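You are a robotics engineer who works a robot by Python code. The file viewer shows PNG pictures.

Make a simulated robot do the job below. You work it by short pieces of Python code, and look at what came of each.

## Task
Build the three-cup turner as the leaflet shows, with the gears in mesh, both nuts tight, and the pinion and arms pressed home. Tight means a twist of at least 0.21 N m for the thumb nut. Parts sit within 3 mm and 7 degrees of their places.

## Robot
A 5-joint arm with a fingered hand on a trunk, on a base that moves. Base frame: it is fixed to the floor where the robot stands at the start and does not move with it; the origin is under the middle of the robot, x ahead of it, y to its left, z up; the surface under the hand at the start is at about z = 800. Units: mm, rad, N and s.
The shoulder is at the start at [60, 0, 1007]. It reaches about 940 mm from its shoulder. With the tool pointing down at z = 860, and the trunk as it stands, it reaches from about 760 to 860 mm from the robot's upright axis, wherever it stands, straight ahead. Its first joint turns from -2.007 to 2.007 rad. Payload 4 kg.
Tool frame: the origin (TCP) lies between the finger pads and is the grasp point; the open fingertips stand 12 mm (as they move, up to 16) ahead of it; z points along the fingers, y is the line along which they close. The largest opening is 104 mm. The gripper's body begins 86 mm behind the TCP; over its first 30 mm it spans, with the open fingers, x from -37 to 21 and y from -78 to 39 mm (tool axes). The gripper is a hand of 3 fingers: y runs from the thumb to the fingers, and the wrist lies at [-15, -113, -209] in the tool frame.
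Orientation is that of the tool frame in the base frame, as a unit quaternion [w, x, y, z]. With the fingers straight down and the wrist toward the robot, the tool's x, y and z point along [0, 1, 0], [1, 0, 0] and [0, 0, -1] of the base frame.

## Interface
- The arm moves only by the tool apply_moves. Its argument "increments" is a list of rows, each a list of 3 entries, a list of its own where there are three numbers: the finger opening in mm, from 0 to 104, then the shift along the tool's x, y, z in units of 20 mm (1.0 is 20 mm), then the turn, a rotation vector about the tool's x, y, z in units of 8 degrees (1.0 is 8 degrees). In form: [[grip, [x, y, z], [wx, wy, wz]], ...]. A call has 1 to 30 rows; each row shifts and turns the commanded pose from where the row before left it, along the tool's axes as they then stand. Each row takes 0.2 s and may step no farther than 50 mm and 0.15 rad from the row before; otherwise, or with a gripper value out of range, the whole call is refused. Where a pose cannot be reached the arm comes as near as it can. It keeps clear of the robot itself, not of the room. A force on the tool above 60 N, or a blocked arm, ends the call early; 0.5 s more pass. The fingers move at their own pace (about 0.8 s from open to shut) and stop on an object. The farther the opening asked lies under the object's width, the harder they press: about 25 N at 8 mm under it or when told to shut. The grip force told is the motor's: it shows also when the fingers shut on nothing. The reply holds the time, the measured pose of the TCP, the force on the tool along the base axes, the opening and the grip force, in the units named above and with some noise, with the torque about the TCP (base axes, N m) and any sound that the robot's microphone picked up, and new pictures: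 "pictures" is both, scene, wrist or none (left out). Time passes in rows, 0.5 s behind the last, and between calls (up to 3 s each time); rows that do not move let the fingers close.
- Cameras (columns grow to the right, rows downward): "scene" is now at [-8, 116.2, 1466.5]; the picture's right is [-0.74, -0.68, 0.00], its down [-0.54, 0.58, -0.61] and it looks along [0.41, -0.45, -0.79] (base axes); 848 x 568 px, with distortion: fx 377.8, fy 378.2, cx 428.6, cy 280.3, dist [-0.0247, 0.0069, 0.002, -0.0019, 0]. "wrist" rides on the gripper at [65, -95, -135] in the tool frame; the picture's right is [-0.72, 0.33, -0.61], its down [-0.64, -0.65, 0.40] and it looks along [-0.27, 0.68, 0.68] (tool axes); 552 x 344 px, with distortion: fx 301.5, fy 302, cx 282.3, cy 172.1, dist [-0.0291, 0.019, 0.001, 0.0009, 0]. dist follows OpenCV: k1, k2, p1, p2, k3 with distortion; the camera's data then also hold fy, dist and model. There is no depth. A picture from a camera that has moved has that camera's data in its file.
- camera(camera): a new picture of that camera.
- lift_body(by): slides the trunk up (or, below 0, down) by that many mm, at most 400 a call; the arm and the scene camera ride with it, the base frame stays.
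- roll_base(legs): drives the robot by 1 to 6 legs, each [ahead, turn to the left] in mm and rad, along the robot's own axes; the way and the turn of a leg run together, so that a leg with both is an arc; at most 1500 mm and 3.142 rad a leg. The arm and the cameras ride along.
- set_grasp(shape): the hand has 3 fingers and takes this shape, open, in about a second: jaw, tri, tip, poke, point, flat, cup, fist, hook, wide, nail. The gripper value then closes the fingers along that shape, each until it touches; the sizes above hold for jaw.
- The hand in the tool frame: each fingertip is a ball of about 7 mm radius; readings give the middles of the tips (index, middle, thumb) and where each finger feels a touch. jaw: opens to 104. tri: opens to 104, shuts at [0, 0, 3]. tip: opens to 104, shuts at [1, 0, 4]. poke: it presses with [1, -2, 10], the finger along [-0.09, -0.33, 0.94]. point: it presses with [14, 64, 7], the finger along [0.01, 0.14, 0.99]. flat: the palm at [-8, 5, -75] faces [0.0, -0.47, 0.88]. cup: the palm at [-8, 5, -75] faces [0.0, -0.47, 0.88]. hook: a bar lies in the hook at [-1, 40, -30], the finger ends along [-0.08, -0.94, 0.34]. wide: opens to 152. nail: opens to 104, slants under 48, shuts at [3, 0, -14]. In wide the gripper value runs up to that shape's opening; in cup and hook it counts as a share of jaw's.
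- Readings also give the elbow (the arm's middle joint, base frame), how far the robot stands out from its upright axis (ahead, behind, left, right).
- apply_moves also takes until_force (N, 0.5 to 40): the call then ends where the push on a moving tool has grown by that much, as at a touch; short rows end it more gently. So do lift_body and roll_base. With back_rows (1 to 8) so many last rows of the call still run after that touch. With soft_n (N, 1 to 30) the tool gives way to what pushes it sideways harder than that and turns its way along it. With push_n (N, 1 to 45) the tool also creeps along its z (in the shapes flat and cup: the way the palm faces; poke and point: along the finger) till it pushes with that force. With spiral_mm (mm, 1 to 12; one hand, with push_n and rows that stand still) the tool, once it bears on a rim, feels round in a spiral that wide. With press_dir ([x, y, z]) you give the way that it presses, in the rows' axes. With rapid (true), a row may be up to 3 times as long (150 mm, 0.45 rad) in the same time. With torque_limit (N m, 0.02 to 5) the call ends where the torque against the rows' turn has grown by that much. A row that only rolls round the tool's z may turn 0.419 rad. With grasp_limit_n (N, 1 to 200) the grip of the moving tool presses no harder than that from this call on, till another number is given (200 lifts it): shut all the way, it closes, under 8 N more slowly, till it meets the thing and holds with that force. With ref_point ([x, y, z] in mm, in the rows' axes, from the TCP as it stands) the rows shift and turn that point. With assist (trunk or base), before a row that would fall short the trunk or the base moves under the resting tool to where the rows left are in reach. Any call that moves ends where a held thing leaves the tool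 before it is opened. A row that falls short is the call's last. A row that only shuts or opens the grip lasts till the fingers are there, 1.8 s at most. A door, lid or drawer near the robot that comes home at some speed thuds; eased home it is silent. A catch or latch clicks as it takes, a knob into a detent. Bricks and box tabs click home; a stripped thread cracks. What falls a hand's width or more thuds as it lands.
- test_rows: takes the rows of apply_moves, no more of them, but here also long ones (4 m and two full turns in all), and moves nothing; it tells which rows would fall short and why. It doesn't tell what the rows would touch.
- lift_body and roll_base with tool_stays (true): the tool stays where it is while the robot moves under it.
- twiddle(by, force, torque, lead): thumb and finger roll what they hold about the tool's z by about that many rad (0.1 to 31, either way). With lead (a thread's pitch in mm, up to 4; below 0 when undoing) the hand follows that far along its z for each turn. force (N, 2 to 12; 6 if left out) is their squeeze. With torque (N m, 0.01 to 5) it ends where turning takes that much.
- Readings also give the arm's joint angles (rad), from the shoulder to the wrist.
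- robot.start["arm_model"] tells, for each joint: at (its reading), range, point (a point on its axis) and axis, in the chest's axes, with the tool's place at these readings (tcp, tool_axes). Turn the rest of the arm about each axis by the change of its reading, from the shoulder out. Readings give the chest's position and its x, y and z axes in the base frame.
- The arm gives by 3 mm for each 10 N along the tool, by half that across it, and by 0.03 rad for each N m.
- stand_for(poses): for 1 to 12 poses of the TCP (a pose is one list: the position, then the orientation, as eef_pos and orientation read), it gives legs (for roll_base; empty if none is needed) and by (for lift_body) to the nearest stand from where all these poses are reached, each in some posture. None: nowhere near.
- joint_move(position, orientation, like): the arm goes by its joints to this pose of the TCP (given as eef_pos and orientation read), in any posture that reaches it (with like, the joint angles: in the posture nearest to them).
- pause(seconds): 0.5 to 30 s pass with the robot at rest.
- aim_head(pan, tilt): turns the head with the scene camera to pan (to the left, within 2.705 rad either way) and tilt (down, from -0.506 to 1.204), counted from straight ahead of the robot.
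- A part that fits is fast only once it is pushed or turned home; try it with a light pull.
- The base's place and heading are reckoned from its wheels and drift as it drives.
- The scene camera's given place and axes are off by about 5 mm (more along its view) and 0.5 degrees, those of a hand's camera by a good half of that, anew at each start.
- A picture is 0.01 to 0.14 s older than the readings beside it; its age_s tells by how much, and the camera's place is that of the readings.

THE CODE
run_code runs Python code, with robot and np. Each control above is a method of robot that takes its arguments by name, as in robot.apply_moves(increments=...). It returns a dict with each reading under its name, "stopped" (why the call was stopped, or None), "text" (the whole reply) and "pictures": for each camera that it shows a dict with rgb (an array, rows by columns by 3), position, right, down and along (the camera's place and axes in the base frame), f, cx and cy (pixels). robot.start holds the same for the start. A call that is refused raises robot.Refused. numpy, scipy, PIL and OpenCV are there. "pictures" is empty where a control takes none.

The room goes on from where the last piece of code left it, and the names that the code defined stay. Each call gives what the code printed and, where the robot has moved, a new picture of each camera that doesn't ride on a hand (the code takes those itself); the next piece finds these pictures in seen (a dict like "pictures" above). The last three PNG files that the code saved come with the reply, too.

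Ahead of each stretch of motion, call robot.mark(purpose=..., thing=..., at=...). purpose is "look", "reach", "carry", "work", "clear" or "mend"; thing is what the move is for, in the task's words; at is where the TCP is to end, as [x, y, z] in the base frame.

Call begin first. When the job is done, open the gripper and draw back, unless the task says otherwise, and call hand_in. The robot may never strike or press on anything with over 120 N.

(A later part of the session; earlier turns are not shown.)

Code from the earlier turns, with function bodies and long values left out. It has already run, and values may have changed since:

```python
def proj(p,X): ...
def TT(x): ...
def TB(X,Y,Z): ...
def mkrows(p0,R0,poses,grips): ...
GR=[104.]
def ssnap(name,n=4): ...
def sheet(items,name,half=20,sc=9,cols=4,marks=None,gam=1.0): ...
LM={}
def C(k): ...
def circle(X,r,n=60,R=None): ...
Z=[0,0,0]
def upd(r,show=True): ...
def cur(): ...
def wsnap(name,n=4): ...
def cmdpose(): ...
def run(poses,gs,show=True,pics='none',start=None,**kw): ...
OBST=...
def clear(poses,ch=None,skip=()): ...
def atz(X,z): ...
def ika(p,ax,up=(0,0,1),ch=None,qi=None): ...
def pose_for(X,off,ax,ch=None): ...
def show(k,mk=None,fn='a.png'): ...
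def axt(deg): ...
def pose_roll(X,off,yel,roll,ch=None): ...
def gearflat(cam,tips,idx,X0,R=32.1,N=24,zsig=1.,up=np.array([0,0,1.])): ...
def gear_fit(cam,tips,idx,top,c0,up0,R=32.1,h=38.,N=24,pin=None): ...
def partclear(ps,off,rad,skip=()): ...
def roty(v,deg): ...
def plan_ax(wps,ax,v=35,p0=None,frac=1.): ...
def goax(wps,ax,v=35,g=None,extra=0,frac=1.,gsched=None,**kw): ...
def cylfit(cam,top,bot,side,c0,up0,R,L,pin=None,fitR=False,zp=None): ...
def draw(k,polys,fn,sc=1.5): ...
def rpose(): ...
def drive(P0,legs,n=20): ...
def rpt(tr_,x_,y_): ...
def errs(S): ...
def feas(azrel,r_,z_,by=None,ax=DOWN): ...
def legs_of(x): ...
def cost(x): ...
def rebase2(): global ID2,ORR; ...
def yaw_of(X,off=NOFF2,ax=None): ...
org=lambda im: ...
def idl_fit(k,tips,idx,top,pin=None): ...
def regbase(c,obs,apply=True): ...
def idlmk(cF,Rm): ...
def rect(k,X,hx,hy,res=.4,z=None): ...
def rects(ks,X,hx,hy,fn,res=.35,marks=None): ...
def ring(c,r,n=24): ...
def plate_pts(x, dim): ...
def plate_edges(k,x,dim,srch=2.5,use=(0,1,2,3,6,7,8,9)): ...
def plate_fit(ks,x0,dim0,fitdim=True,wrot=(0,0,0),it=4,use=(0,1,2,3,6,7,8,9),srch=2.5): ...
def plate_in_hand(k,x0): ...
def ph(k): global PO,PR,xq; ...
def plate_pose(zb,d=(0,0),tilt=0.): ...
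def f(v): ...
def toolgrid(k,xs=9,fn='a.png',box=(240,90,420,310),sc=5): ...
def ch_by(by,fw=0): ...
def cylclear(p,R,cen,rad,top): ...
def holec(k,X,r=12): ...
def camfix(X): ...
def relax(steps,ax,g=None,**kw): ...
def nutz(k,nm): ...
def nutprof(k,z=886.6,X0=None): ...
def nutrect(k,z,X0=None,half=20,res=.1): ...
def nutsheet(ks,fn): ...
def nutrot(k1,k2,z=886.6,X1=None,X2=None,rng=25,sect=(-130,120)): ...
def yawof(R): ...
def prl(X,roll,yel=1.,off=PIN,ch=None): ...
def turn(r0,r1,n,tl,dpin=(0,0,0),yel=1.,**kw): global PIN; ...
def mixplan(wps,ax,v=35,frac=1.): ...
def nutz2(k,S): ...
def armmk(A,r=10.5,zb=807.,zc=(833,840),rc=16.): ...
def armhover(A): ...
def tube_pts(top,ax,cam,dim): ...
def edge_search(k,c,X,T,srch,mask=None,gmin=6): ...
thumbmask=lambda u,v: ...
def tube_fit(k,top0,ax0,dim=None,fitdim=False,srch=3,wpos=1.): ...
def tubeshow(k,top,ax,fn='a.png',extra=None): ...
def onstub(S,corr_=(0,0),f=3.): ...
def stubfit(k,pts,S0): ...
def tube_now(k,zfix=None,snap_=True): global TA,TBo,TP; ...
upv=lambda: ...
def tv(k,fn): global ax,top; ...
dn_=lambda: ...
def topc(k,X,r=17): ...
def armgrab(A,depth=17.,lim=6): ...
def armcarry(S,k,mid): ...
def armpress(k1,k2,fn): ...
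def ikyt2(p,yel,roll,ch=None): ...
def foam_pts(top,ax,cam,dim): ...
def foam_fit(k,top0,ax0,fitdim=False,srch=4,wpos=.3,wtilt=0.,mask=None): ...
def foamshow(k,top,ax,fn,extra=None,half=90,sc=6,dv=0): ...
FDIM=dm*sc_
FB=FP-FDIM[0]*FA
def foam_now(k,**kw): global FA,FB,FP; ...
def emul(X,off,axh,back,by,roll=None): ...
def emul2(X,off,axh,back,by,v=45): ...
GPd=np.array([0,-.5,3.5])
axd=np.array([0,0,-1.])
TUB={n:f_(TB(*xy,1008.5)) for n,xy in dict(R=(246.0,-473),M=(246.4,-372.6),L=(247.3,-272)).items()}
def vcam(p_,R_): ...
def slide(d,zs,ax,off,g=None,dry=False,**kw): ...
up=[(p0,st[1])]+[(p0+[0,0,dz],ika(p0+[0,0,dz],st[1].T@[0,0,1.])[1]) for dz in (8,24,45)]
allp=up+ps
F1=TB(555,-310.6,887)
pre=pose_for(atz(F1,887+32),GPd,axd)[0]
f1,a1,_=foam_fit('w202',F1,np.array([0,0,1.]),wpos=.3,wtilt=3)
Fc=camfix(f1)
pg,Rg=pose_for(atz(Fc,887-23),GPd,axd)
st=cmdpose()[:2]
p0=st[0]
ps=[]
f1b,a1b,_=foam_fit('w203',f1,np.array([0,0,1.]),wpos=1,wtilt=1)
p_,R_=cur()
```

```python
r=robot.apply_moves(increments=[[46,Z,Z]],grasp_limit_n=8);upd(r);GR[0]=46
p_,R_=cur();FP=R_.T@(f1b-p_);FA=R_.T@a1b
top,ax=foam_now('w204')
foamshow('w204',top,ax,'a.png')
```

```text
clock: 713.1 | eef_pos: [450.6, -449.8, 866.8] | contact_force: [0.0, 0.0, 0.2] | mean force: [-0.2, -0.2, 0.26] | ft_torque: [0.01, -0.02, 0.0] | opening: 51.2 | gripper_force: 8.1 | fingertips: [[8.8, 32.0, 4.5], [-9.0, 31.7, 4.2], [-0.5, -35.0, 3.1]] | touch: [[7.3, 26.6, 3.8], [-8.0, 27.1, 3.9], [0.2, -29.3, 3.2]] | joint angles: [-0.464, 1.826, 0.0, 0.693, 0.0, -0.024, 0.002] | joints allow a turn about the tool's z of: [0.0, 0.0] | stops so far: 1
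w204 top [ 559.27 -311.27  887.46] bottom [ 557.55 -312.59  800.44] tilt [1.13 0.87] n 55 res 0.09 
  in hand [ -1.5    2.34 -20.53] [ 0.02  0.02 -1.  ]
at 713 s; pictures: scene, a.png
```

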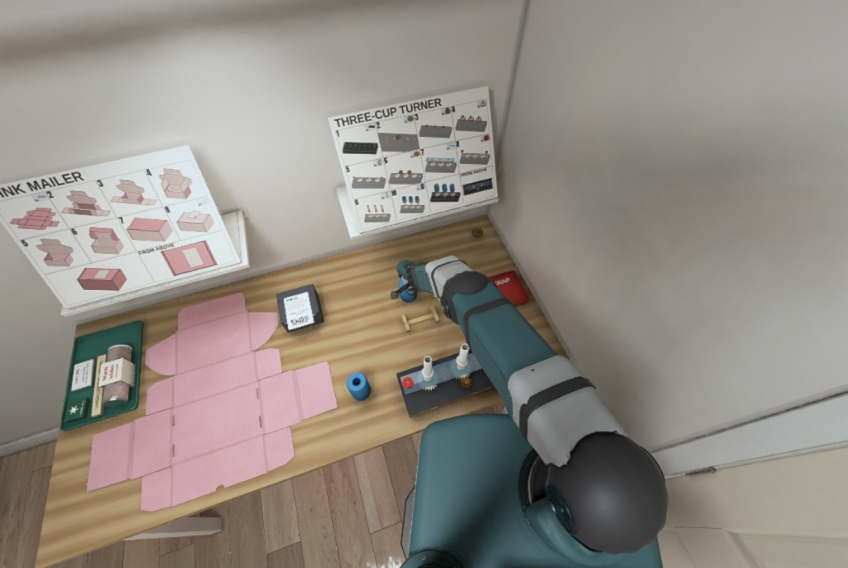

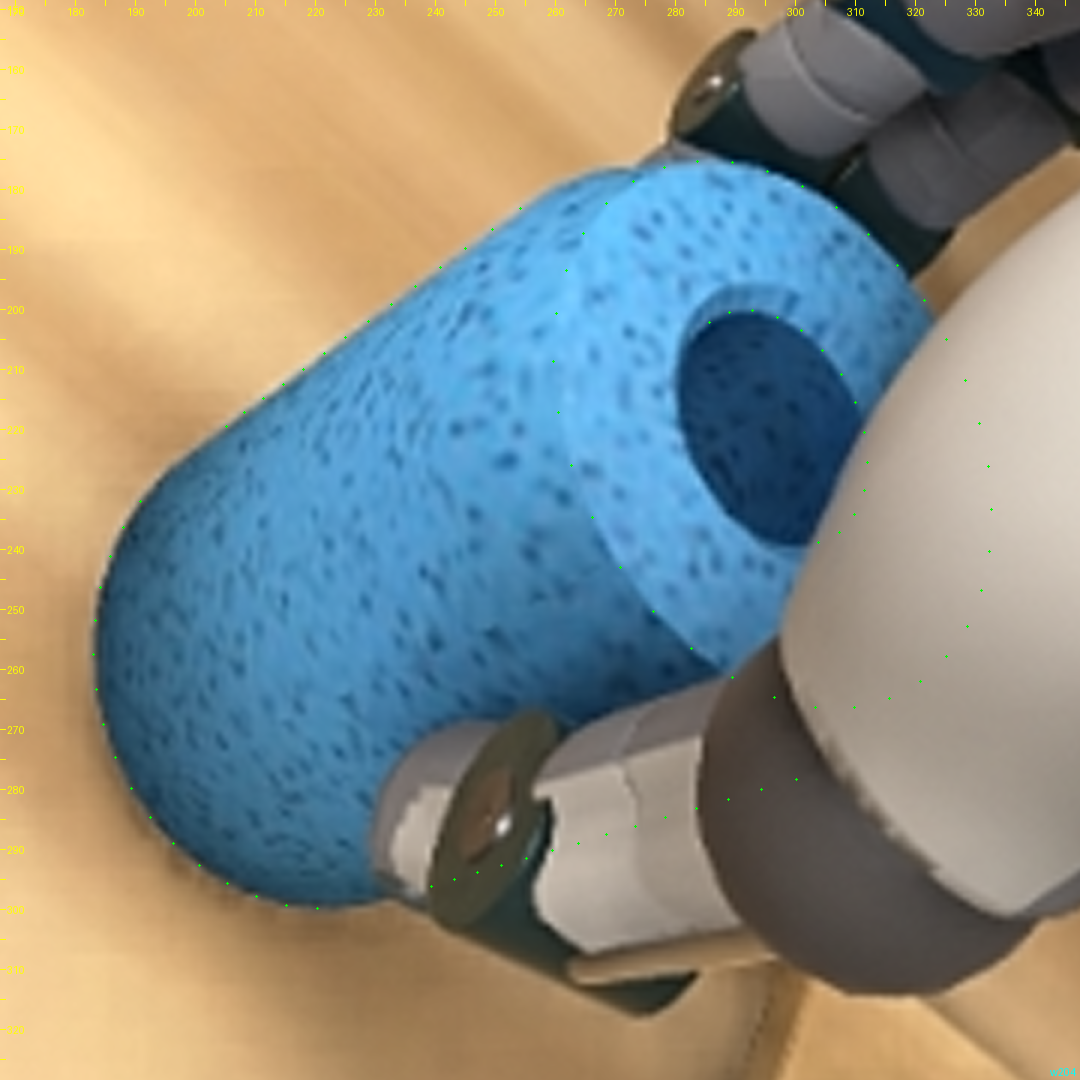

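```python
Xb=atz(TUB['M'],1024);p1,R1=pose_for(Xb,FB,FA);p0=cmdpose()[0]
wps=[atz(p0*.985+p1*.015,p0[2]+40),atz(p0*.7+p1*.3,1030),atz(p0*.25+p1*.75,p1[2]+16),p1]
st,ps=plan_ax(wps,FA,v=36);print(len(ps),[TT(a+b@FB).round().tolist() for a,b in ps]);cl=clear(ps,skip=('foam1',));pc=partclear(ps,FB,29,skip=('foam1',));print(cl,pc)
t=robot.test_rows(increments=mkrows(*st,ps,46))['text'];print(t)
if t.startswith('every') and all(v[0]>=11 for v in list(cl.values())+list(pc.values())):
    robot.mark(purpose='carry',thing='foam',at=[float(x) for x in p1])
    run(ps,46,start=st);OBST.pop('foam1')
    top,ax=foam_now('w205');ssnap('s32')
    u,v=proj(C('s32'),TUB['M'])[0]
    c=C('s32');sheet([('s32',u,v-10,proj(c,np.r_[foam_pts(top,ax,c,FDIM)[0],circle(TUB['M'],10.3,16),circle(atz(TUB['M'],915),16,16),circle(TUB['R'],10.3,16),circle(TUB['L'],10.3,16)]))],'b.png',half=60,sc=9)
    c=C('w205');X=np.r_[foam_pts(top,ax,c,FDIM)[0],circle(atz(TUB['M'],915),16,30),circle(atz(TUB['M'],950),10.3,30),circle(atz(TUB['M'],930),10.3,30)]
    u,v=proj(c,atz(TUB['M'],950))[0];sheet([('w205',u,v,proj(c,X))],'c.png',half=60,sc=9)
```

```text
15 [[556.0, -314.0, 818.0], [550.0, -315.0, 851.0], [537.0, -318.0, 881.0], [518.0, -321.0, 908.0], [497.0, -325.0, 933.0], [473.0, -330.0, 956.0], [448.0, -335.0, 977.0], [422.0, -339.0, 997.0], [395.0, -345.0, 1016.0], [366.0, -350.0, 1031.0], [335.0, -356.0, 1039.0], [302.0, -362.0, 1039.0], [270.0, -368.0, 1033.0], [253.0, -371.0, 1027.0], [245.0, -372.0, 1024.0]]
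{} {'tM': (13, [245.0, -372.0, 1024.0])}
every row is in reach
fingertips at the last pose, as now bent (base frame): [[167.0, -428.0, 1087.0], [159.0, -444.0, 1087.0], [102.0, -409.0, 1087.0]]
clock: 716.6 | eef_pos: [132.8, -423.2, 1091.7] | contact_force: [-0.2, -0.1, 0.1] | ft_torque: [0.0, -0.02, 0.0] | opening: 50.4 | gripper_force: 8.1 | fingertips: [[8.5, 31.3, 4.1], [-9.0, 31.7, 4.2], [-0.5, -35.0, 3.1]] | touch: [[6.7, 27.2, 3.9], [-9.4, 27.3, 4.4], [-0.2, -29.6, 3.1]] | joint angles: [-0.318, 0.883, 0.0, 2.498, 0.0, -0.909, 0.026] | joints allow a turn about the tool's z of: [0.0, 0.0] | stops so far: 1
  at [ 244.05 -370.64 1091.31] moved [-312.86  -60.85  224.39] vs cmd [ 0.28 -0.28  0.82] rot err [-0.18 -0.01 -0.15] 
w205 top [ 245.31 -373.07 1111.67] bottom [ 245.62 -373.07 1024.63] tilt [-0.2 -0. ] n 54 res 0.11 
  in hand [ -1.9    2.09 -20.35] [ 0.02  0.02 -1.  ]
at 717 s; pictures: scene, b.png, c.png
```

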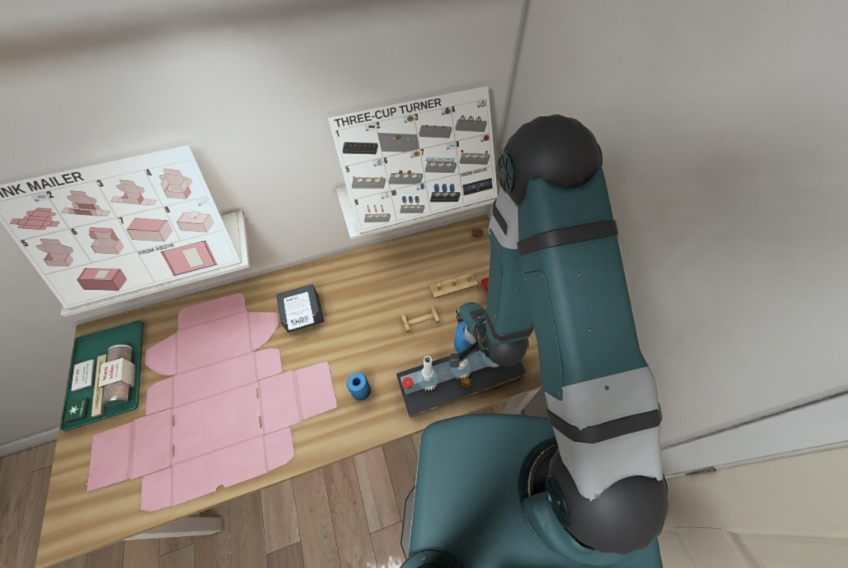

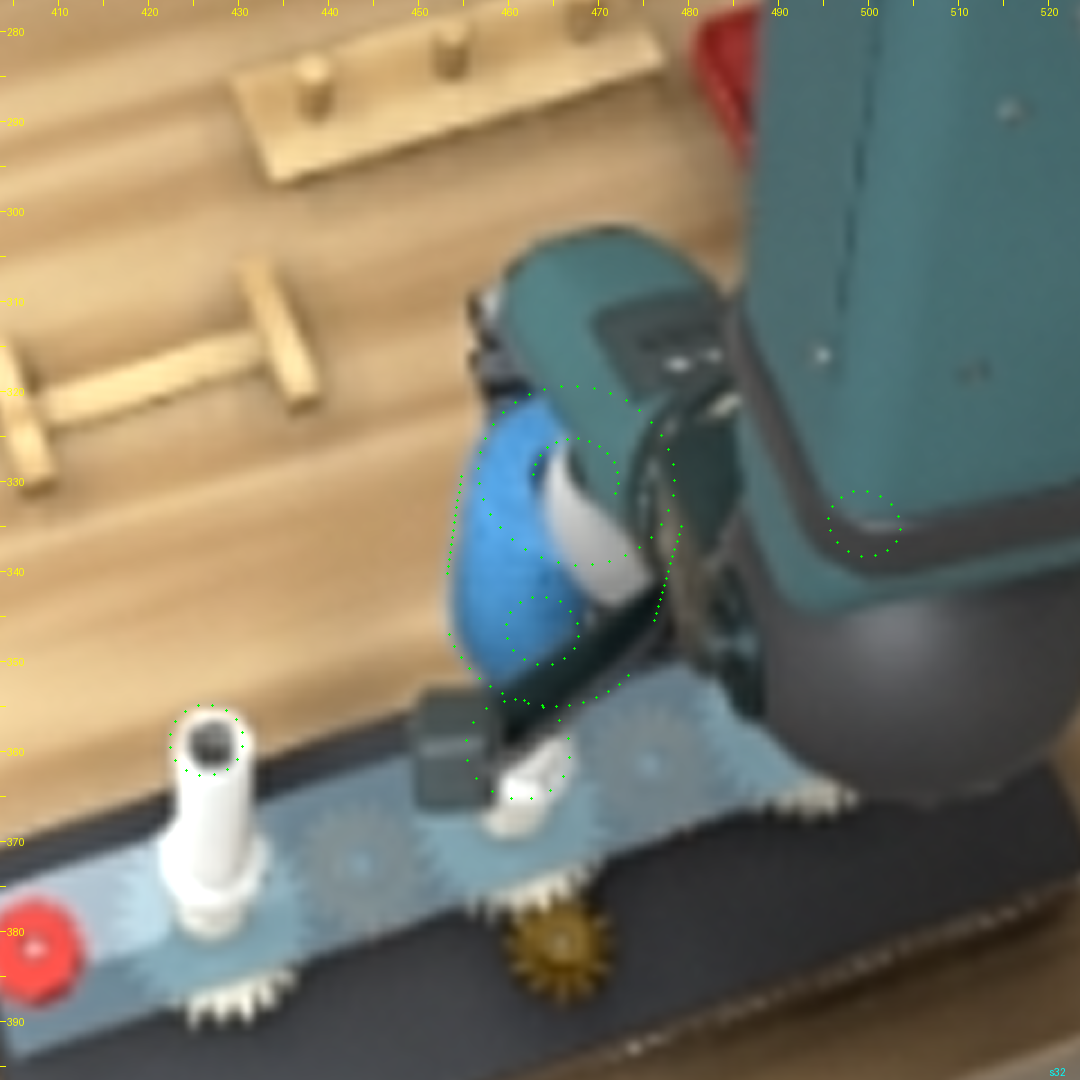

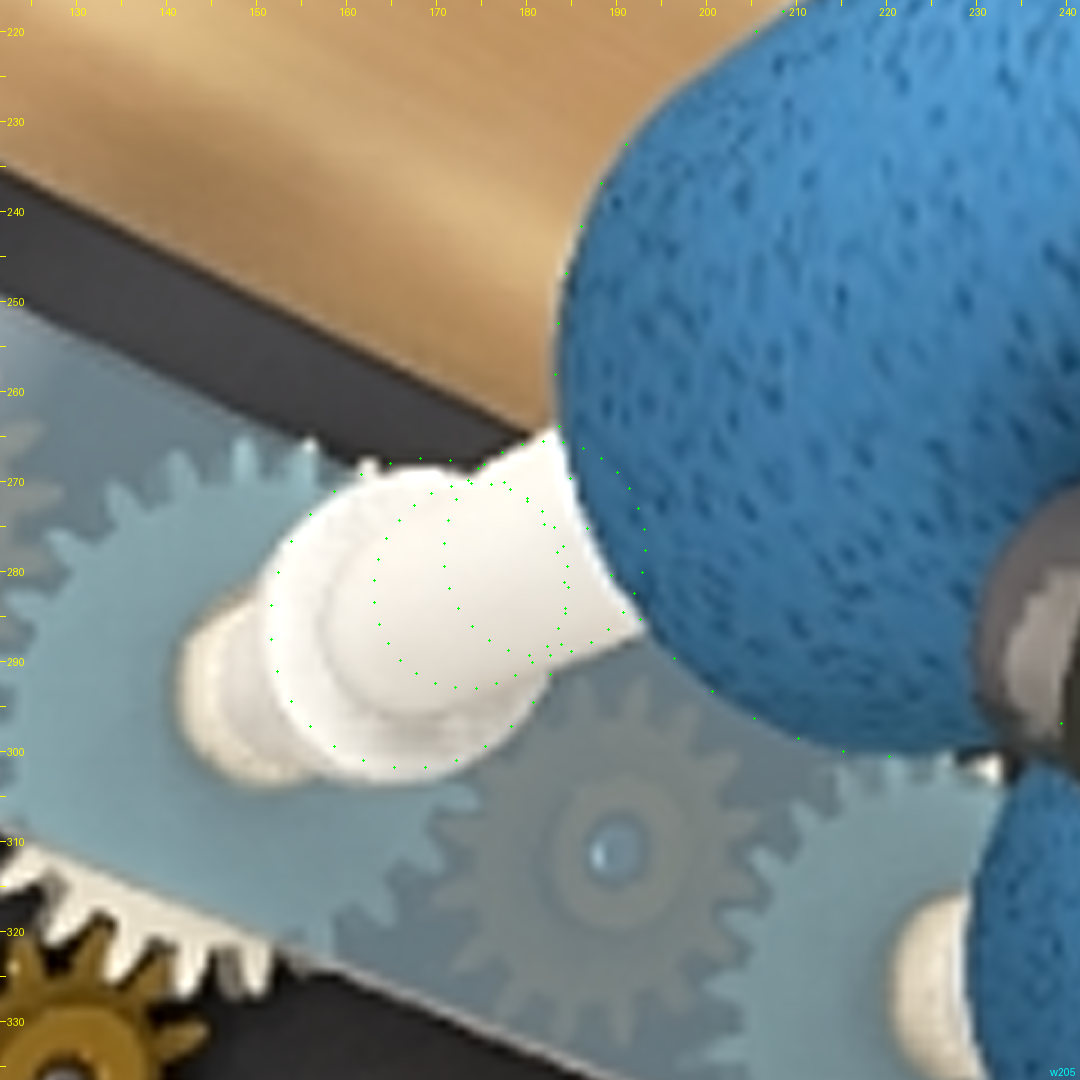

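```python
zs=[1019,1014,1011,1008,1005,1002,997,990,981,971,961,951,941,932,925,920,917,914,911,908]
slide((-.8,0.1),zs,FA,FB,dry=True)
robot.mark(purpose='work',thing='foam',at=[float(x) for x in pose_for(atz(TUB['M'],915),FB,FA)[0]])
r=slide((-.8,0.1),zs,FA,FB,until_force=3)
top,ax=foam_now('w206');show('w206',None,'a.png')
```

```text
{'tM': (14, 1, [243.0, -371.0, 1017.0])} every row is in reach
fingertips at the last pose, as now bent (base frame): [[1
clock: 722.2 | eef_pos: [132.8, -422.3, 983.1] | contact_force: [-0.1, 0.1, 0.2] | ft_torque: [-0.05, -0.03, 0.02] | opening: 50.4 | gripper_force: 7.8 | fingertips: [[8.5, 31.3, 4.1], [-9.0, 31.7, 4.2], [-0.5, -35.0, 3.1]] | touch: [[6.6, 24.7, 3.0], [-9.4, 27.3, 3.5], [-0.7, -29.3, 3.2]] | joint angles: [-0.318, 1.26, 0.0, 2.264, 0.0, -1.052, 0.026] | joints allow a turn about the tool's z of: [0.0, 0.0] | stops so far: 1 | stopped in row 19: the force on the tool changed by as much as was asked; the commanded pose now lies on the row's line, as far along as the tool got
  at [ 242.95 -370.19  983.39] moved [  -1.1     0.46 -107.93] vs cmd [-0.14  0.36  9.42] rot err [-0.18  0.03 -0.11] STOP
w206 top [ 243.9  -372.87 1003.8 ] bottom [ 244.92 -372.68  916.76] tilt [-0.67 -0.13] n 48 res 0.1 
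  in hand [ -2.2    1.81 -20.42] [ 0.01  0.01 -1.  ]
at 722 s; pictures: scene, a.png
```

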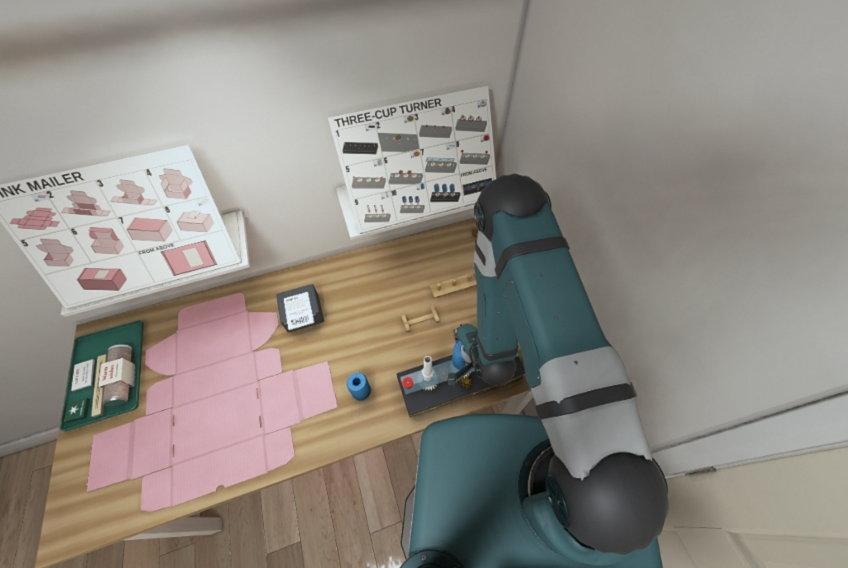

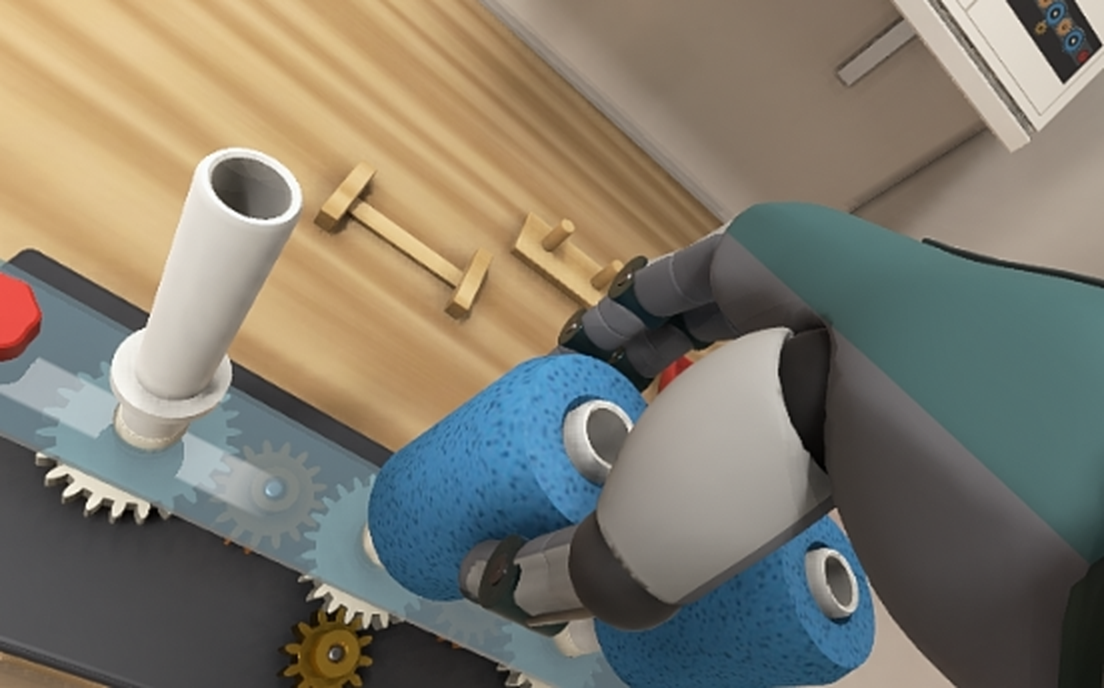

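```python
tl=topc('w206',TUB['L']);print(TT(tl),TT(TUB['L']))
OBST['fM']=([TT(TUB['M'])[0]-29,TT(TUB['M'])[1]-29,915],[TT(TUB['M'])[0]+29,TT(TUB['M'])[1]+29,1003])
c=C('s32');u,v=proj(c,LM['foam3'])[0];print(TT(LM['foam3']))
sheet([('s32',u,v,proj(c,foam_pts(LM['foam3'],np.array([0,0,1.]),c,FDIM)[0]))],'b.png',half=30,sc=10)
st=cmdpose()[:2];p0=st[0]
F3=LM['foam3'].copy()
pre=pose_for(atz(F3,887+32),GPd,axd)[0]
up=[(p0,st[1])]+[(p0+[0,0,dz],ika(p0+[0,0,dz],st[1].T@[0,0,1.])[1]) for dz in (8,26,48)]
st2,ps=plan_ax([atz(p0*.7+pre*.3,1052),atz(p0*.3+pre*.7,1015),pre],axd,v=42,p0=up[-1],frac=.85)
allp=up+ps
print(len(allp),[TT(a).round().tolist() for a,b in allp]);print(clear(allp[3:]))
print(robot.test_rows(increments=mkrows(*st,allp,78))['text'])
```

```text
[ 245.84 -271.71 1008.5 ] [ 246.35 -271.85 1008.5 ]
[292.   -80.94 887.  ]
15 [[243.0, -370.0, 983.0], [243.0, -370.0, 991.0], [243.0, -370.0, 1009.0], [243.0, -370.0, 1031.0], [246.0, -354.0, 1038.0], [252.0, -318.0, 1048.0], [258.0, -282.0, 1052.0], [264.0, -246.0, 1047.0], [270.0, -211.0, 1035.0], [276.0, -178.0, 1020.0], [281.0, -146.0, 1001.0], [284.0, -119.0, 976.0], [288.0, -96.0, 947.0], [291.0, -85.0, 930.0], [292.0, -81.0, 922.0]]
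{'tM': (20, 1, [243.0, -370.0, 1031.0]), 'fM': (17, 1, [243.0, -370.0, 1031.0]), 'tL': (27, 2, [264.0, -246.0, 1047.0]), 'foam3': (23, 0, [292.0, -81.0, 922.0])}
every row is in reach
fingertips at the last pose, as now bent (base frame): [[287.0, -141.0, 918.0], [293.0, -158.0, 918.0], [226.0, -167.0, 919.0]]
at 722 s; pictures: scene, b.png
```

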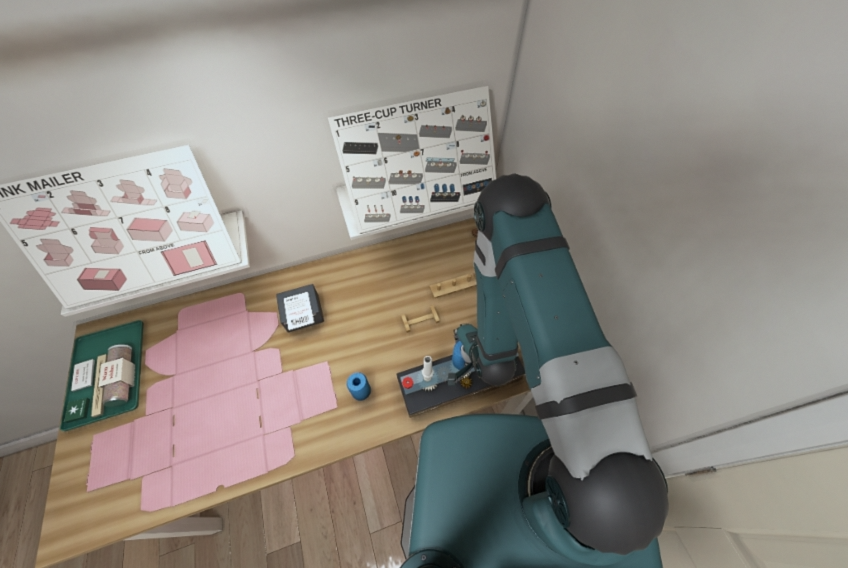

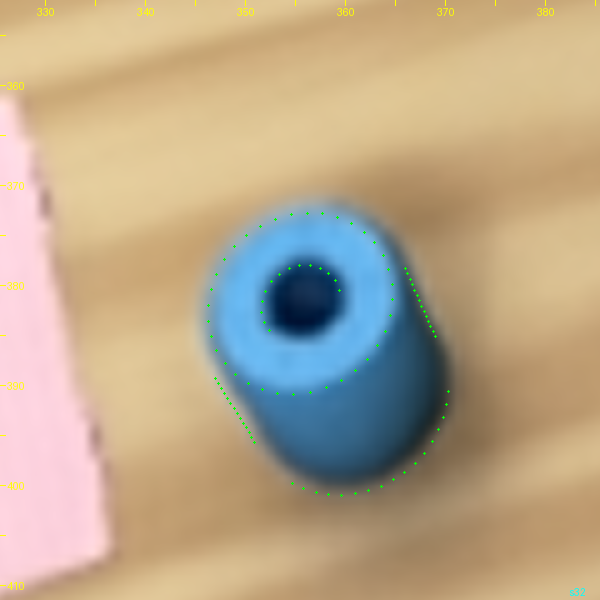

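```python
TUB['L']=tl.copy()
robot.mark(purpose='clear',thing='foam',at=[float(x) for x in up[-1][0]])
run(up,78,start=st)
wsnap('w207');show('w207',None,'a.png')
F3=LM['foam3']+TB(1.2,0,0);pre=pose_for(atz(F3,887+32),GPd,axd)[0];p0=cmdpose()[0]
st,ps=plan_ax([atz(p0*.7+pre*.3,1052),atz(p0*.3+pre*.7,1015),pre],axd,v=42,frac=.85)
print(clear(ps))
robot.mark(purpose='reach',thing='foam',at=[float(x) for x in atz(pre,867)])
run(ps,78,start=st)
wsnap('w208');f3,a3,_=foam_fit('w208',F3,np.array([0,0,1.]),wpos=.3,wtilt=3)
foamshow('w208',f3,a3,'c.png');ssnap('s33')
```

```text
clock: 724.3 | eef_pos: [131.8, -423.3, 1030.1] | contact_force: [-0.2, 0.7, 0.5] | ft_torque: [0.01, 0.01, -0.01] | opening: 78.5 | gripper_force: 0.1 | fingertips: [[9.1, 45.9, 3.9], [-9.5, 46.2, 3.3], [0.2, -47.2, 2.5]] | joint angles: [-0.316, 1.112, 0.0, 2.374, 0.0, -1.016, 0.024] | joints allow a turn about the tool's z of: [0.0, 0.0] | stops so far: 1
  at [ 242.06 -371.59 1028.87] moved [-0.89 -1.41 45.49] vs cmd [-0.95 -1.25 -2.15] rot err [-0.26 -0.03 -0.04] 
{'tM': (27, 1, [246.0, -353.0, 1038.0]), 'fM': (24, 2, [246.0, -353.0, 1038.0]), 'tL': (27, 2, [265.0, -246.0, 1047.0]), 'foam3': (23, 0, [294.0, -81.0, 922.0])}
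clock: 726.9 | eef_pos: [262.2, -157.0, 923.7] | contact_force: [-0.4, -0.9, 0.1] | ft_torque: [-0.02, 0.04, -0.04] | opening: 78.7 | gripper_force: 0.0 | fingertips: [[9.1, 45.9, 3.9], [-9.5, 46.2, 3.3], [0.2, -47.2, 2.5]] | joint angles: [-0.981, 1.393, 0.0, 1.765, 0.0, -0.658, -0.002] | joints allow a turn about the tool's z of: [0.0, 0.0] | stops so far: 1
  at [294.9  -80.09 922.95] moved [  52.84  291.5  -105.93] vs cmd [1.27 0.59 0.45] rot err [ 0.26 -0.09 -0.17] 
w208 top [296.25 -80.83 885.83] bottom [296.21 -80.91 798.78] tilt [0.02 0.05] n 86 res 0.09
at 727 s; pictures: scene, a.png, c.png
```

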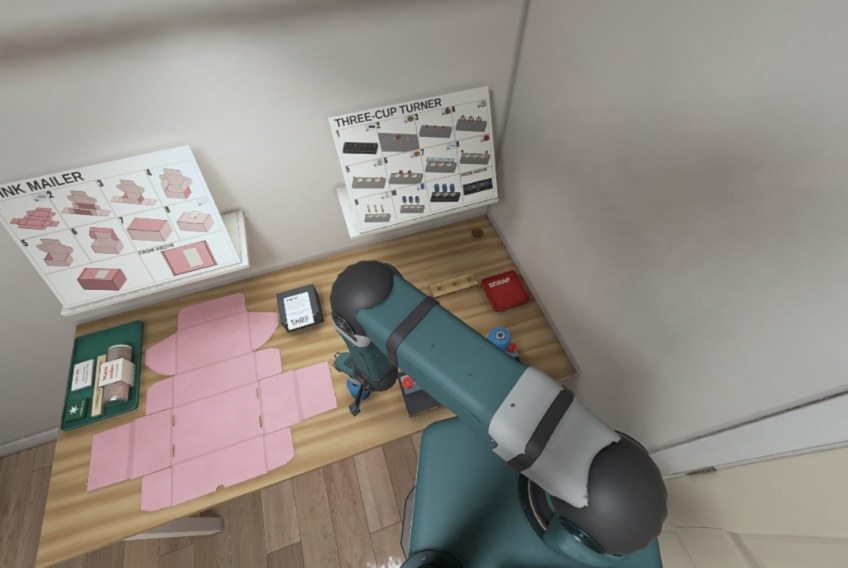

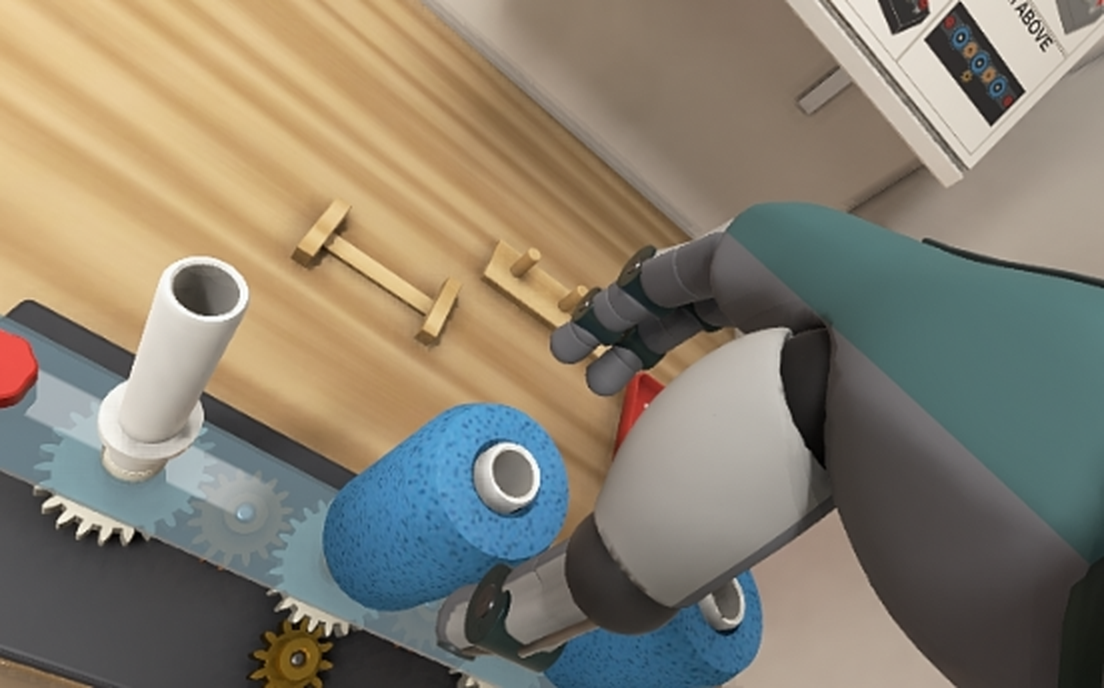

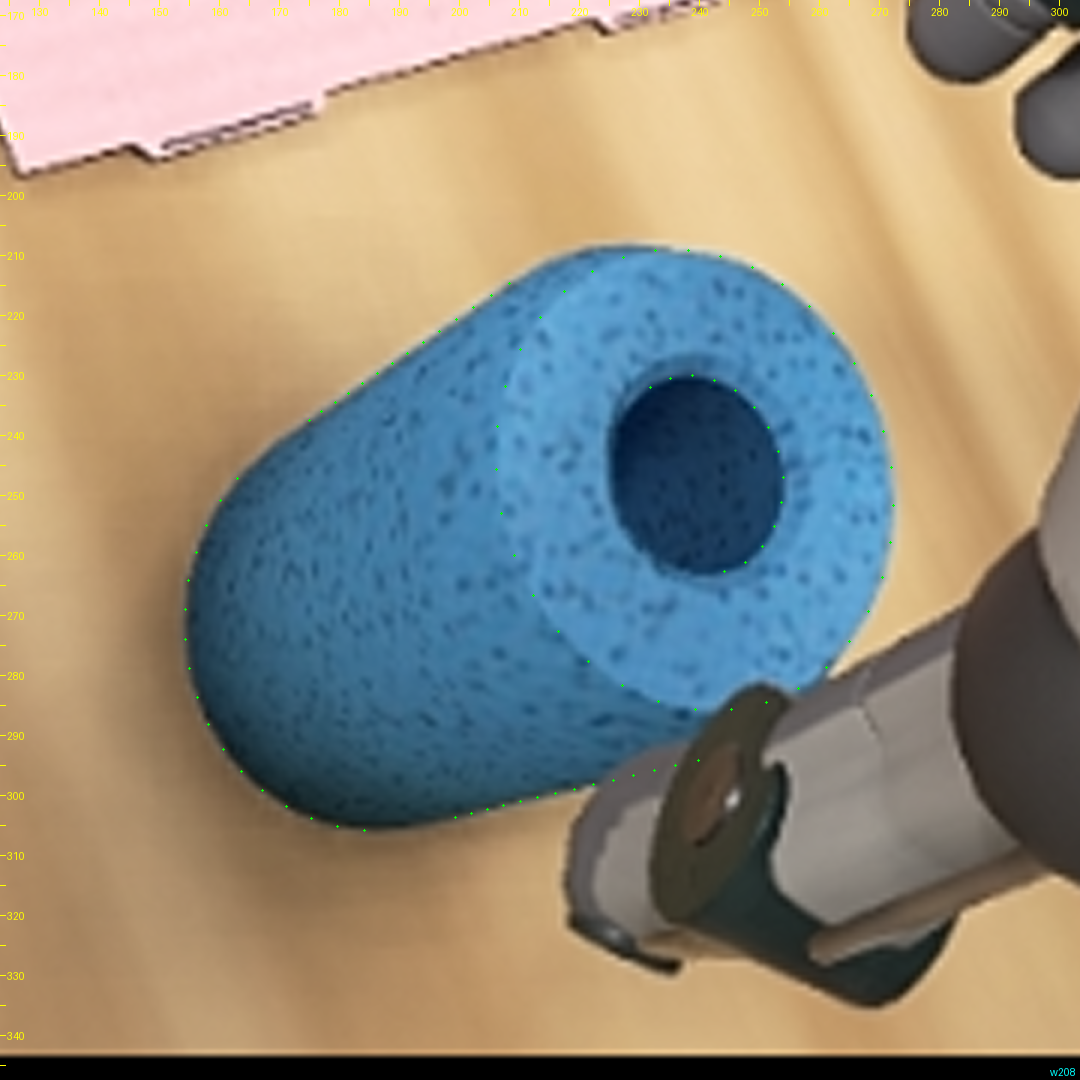

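```python
Fc=camfix(f3);print(TT(Fc))
pg,Rg=pose_for(atz(Fc,887-23),GPd,axd)
st=cmdpose()[:2];p0=st[0]
ps=[]
for w,wx in ((.2,.6),(.5,1),(.8,1),(.95,1),(1,1)):
    pp=np.r_[(p0+(pg-p0)*wx)[:2],p0[2]+(pg[2]-p0[2])*w];ps.append((pp,ika(pp,axd)[1]))
cl=clear(ps,skip=('foam3',));print(cl)
if all(v[0]>10 for v in cl.values()):
    run(ps,78,start=st)
    wsnap('w209');f3b,a3b,_=foam_fit('w209',f3,np.array([0,0,1.]),wpos=1,wtilt=1)
    p_,R_=cur();e_=R_.T@(camfix(f3b)-p_);print('foam axis in tool',e_)
    if abs(e_[0])<2 and abs(e_[1])<2.5:
        r=robot.apply_moves(increments=[[46,Z,Z]],grasp_limit_n=8);upd(r);GR[0]=46
        p_,R_=cur();FP=R_.T@(f3b-p_);FA=R_.T@a3b
        top,ax=foam_now('w210');foamshow('w210',top,ax,'a.png')
```

```text
[295.39 -81.02 888.17]
{}
clock: 728.3 | eef_pos: [263.1, -158.3, 866.2] | contact_force: [-0.1, 0.6, 0.3] | ft_torque: [-0.02, 0.03, 0.03] | opening: 78.7 | gripper_force: 0.0 | fingertips: [[9.1, 45.9, 3.9], [-9.5, 46.2, 3.3], [0.2, -47.2, 2.5]] | joint angles: [-0.977, 1.559, 0.0, 1.593, 0.0, -0.653, -0.003] | joints allow a turn about the tool's z of: [0.0, 0.0] | stops so far: 1
  at [296.41 -81.08 866.59] moved [  1.51  -0.99 -56.36] vs cmd [ 0.59 -0.32 -0.91] rot err [ 0.21 -0.13 -0.2 ] 
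w209 top [296.03 -80.46 886.49] bottom [295.78 -80.53 799.44] tilt [0.16 0.05] n 65 res 0.07 
foam axis in tool [  1.66  -1.54 -21.68]
clock: 729.6 | eef_pos: [263.1, -157.9, 866.2] | contact_force: [-0.1, 0.0, 0.4] | mean force: [0.05, 0.03, -0.12] | ft_torque: [-0.04, 0.03, 0.02] | opening: 51.3 | gripper_force: 8.1 | fingertips: [[9.2, 32.2, 3.6], [-8.6, 31.1, 2.8], [-0.1, -34.8, 2.7]] | touch: [[7.2, 26.8, 4.4], [-5.5, 25.8, 3.9], [-0.1, -30.1, 3.0]] | joint angles: [-0.977, 1.559, 0.0, 1.593, 0.0, -0.654, -0.003] | joints allow a turn about the tool's z of: [0.0, 0.0] | stops so far: 1
w210 top [297.63 -80.19 887.67] bottom [296.35 -80.04 800.64] tilt [ 0.84 -0.1 ] n 62 res 0.11 
  in hand [ -0.13   1.3  -21.02] [-0.01  0.01 -1.  ]
at 730 s; pictures: scene, a.png
```

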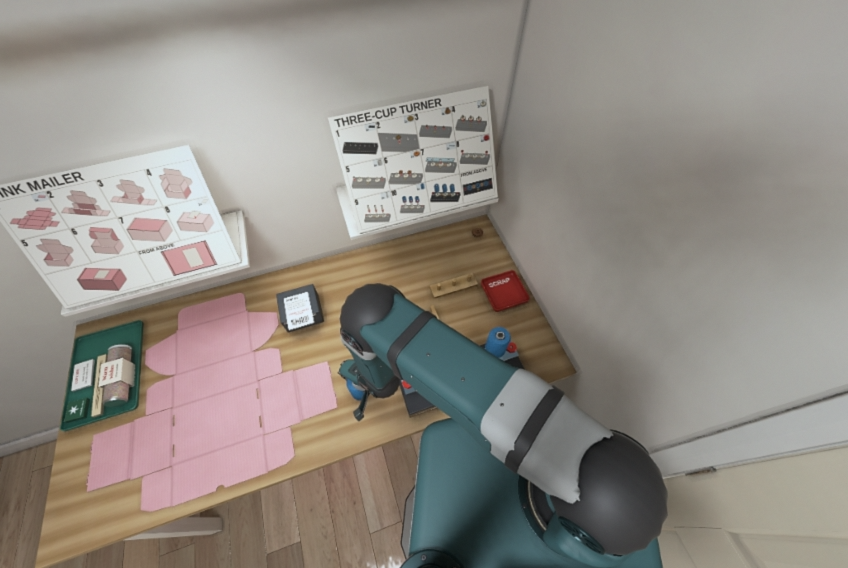

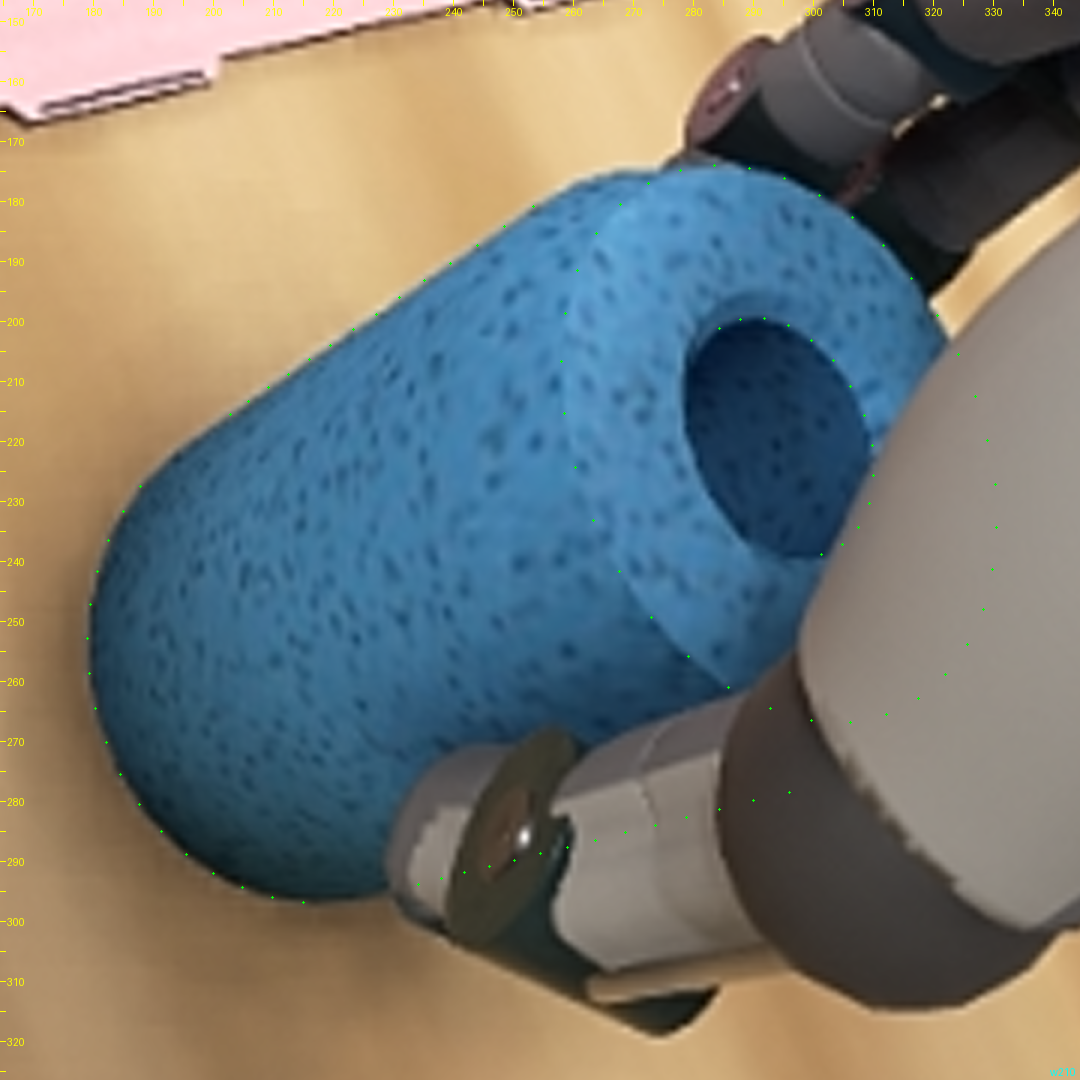

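```python
Xb=atz(TUB['L'],1024);p1,R1=pose_for(Xb,FB,FA);p0=cmdpose()[0]
wps=[atz(p0*.98+p1*.02,p0[2]+50),atz(p0*.75+p1*.25,1040),atz(p0*.35+p1*.65,p1[2]+14),p1]
st,ps=plan_ax(wps,FA,v=34);print(len(ps),[TT(a+b@FB).round().tolist() for a,b in ps]);cl=clear(ps,skip=('foam3',));pc=partclear(ps,FB,29,skip=('foam3','fM','fR'));print(cl,pc)
t=robot.test_rows(increments=mkrows(*st,ps,46))['text'];print(t)
if t.startswith('every') and all(v[0]>=11 for v in list(cl.values())+list(pc.values())):
    robot.mark(purpose='carry',thing='foam',at=[float(x) for x in p1])
    run(ps,46,start=st);OBST.pop('foam3')
    top,ax=foam_now('w211');ssnap('s34')
    c=C('w211');X=np.r_[foam_pts(top,ax,c,FDIM)[0],circle(atz(TUB['L'],915),16,30),circle(atz(TUB['L'],950),10.3,30),circle(atz(TUB['L'],930),10.3,30)]
    u,v=proj(c,atz(TUB['L'],950))[0];sheet([('w211',u,v,proj(c,X))],'c.png',half=60,sc=9)
```

```text
13 [[296.0, -80.0, 817.0], [295.0, -83.0, 849.0], [294.0, -89.0, 880.0], [291.0, -98.0, 910.0], [288.0, -110.0, 940.0], [285.0, -124.0, 968.0], [280.0, -142.0, 993.0], [275.0, -163.0, 1017.0], [268.0, -188.0, 1034.0], [260.0, -218.0, 1038.0], [252.0, -249.0, 1033.0], [248.0, -265.0, 1027.0], [246.0, -272.0, 1024.0]]
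{} {'tL': (13, [246.0, -272.0, 1024.0])}
every row is in reach
fingertips at the last pose, as now bent (base frame): [[194.0, -323.0, 1086.0], [191.0, -341.0, 1087.0], [127.0, -325.0, 1087.0]]
clock: 732.6 | eef_pos: [158.7, -328.4, 1088.1] | contact_force: [-0.3, 0.1, -0.3] | ft_torque: [-0.02, 0.01, 0.02] | opening: 50.5 | gripper_force: 8.7 | fingertips: [[9.3, 31.4, 3.8], [-8.9, 30.3, 2.6], [-0.1, -34.8, 2.7]] | touch: [[8.2, 26.3, 4.2], [-5.9, 25.9, 3.3], [-0.6, -29.9, 3.3]] | joint angles: [-0.595, 0.887, 0.0, 2.473, 0.0, -0.878, -0.017] | joints allow a turn about the tool's z of: [0.0, 0.0] | stops so far: 1
  at [ 242.82 -272.77 1087.57] moved [ -53.59 -191.95  220.91] vs cmd [-1.93 -0.76 -2.45] rot err [-0.23  0.06 -0.07] 
w211 top [ 243.51 -272.41 1108.17] bottom [ 244.1  -274.64 1021.15] tilt [-0.39  1.47] n 57 res 0.14 
  in hand [  0.02   1.   -20.59] [ 0.02  0.01 -1.  ]
at 733 s; pictures: scene, c.png
```

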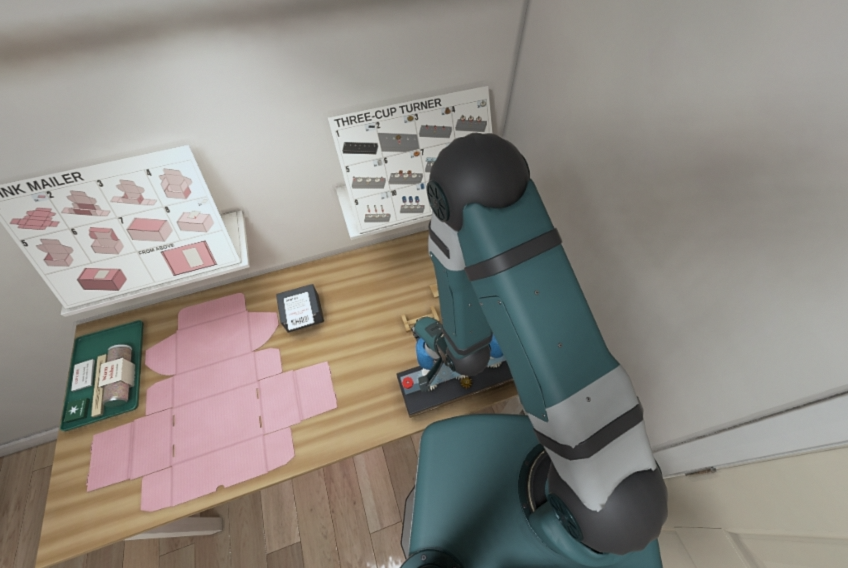

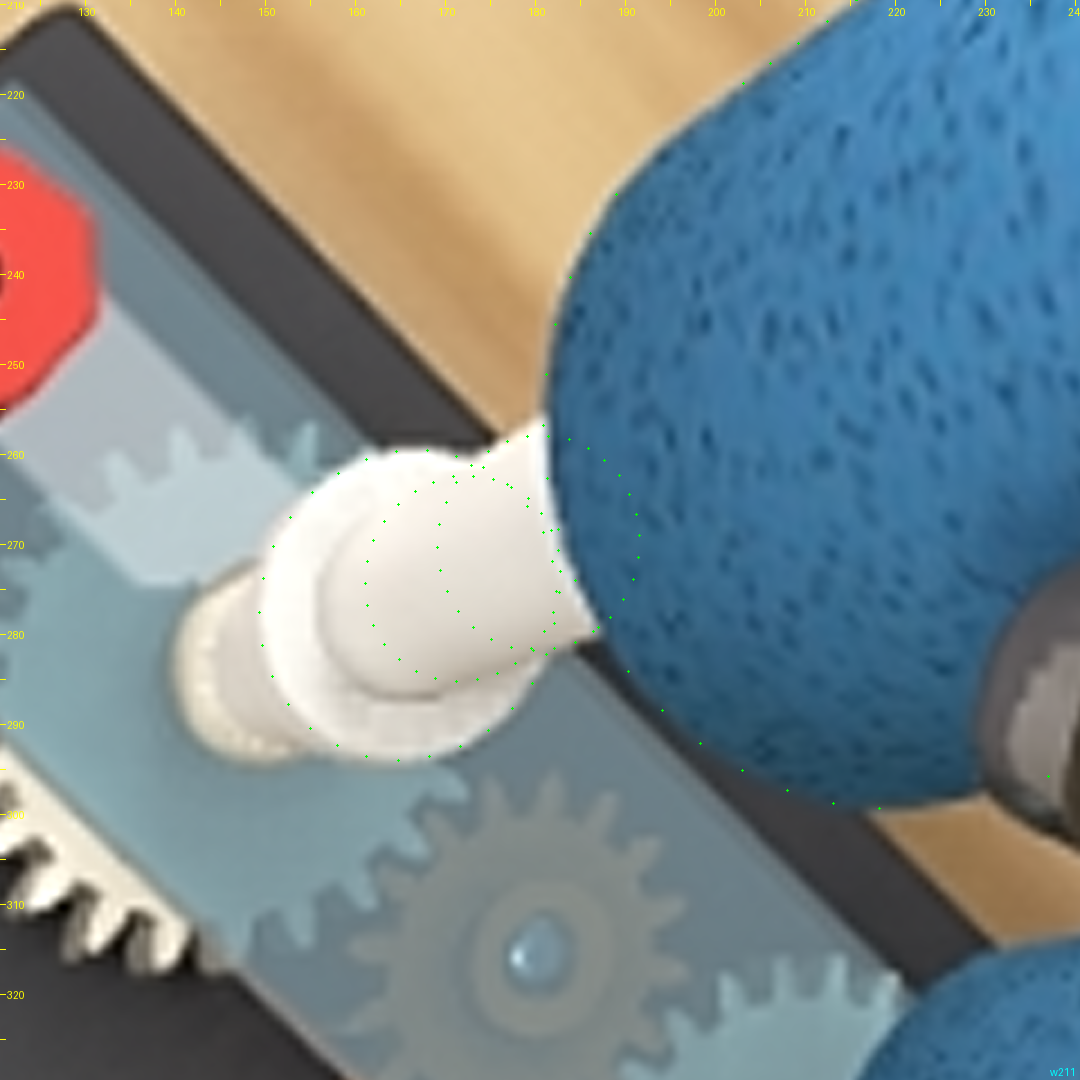

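```python
robot.mark(purpose='carry',thing='foam',at=[float(x) for x in pose_for(atz(TUB['L'],1012),FB,FA)[0]])
r=slide((.8,2.5),[1017,1013,1012],FA,FB)
top,ax=foam_now('w212')
bot=top-ax*FDIM[0];print('off',TT(TUB['L']-bot))
c=C('w212');X=np.r_[foam_pts(top,ax,c,FDIM)[0],circle(atz(TUB['L'],915),16,30),circle(atz(TUB['L'],950),10.3,30),circle(atz(TUB['L'],930),10.3,30)]
u,v=proj(c,atz(TUB['L'],950))[0];sheet([('w212',u,v,proj(c,X))],'a.png',half=60,sc=9)
```

```text
clock: 733.7 | eef_pos: [161.1, -327.4, 1080.5] | contact_force: [0.3, -0.3, 0.0] | ft_torque: [0.01, 0.01, -0.03] | opening: 50.5 | gripper_force: 7.9 | fingertips: [[9.3, 31.4, 3.8], [-8.9, 30.3, 2.6], [-0.1, -34.8, 2.7]] | touch: [[7.8, 27.5, 3.4], [-7.0, 26.1, 2.5], [-0.5, -30.6, 2.7]] | joint angles: [-0.595, 0.918, 0.0, 2.452, 0.0, -0.885, 0.024] | joints allow a turn about the tool's z of: [0.0, 0.0] | stops so far: 1
  at [ 244.9  -270.92 1079.18] moved [ 2.07  1.85 -8.39] vs cmd [-0.81  0.7  -1.86] rot err [-0.01 -0.08 -0.32] 
w212 top [ 245.74 -271.08 1099.74] bottom [ 245.73 -271.27 1012.7 ] tilt [0.   0.13] n 61 res 0.11 
  in hand [  0.04   1.03 -20.56] [ 0.02  0.01 -1.  ]
off [ 0.11 -0.44 -4.2 ]
at 734 s; pictures: scene, a.png
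```

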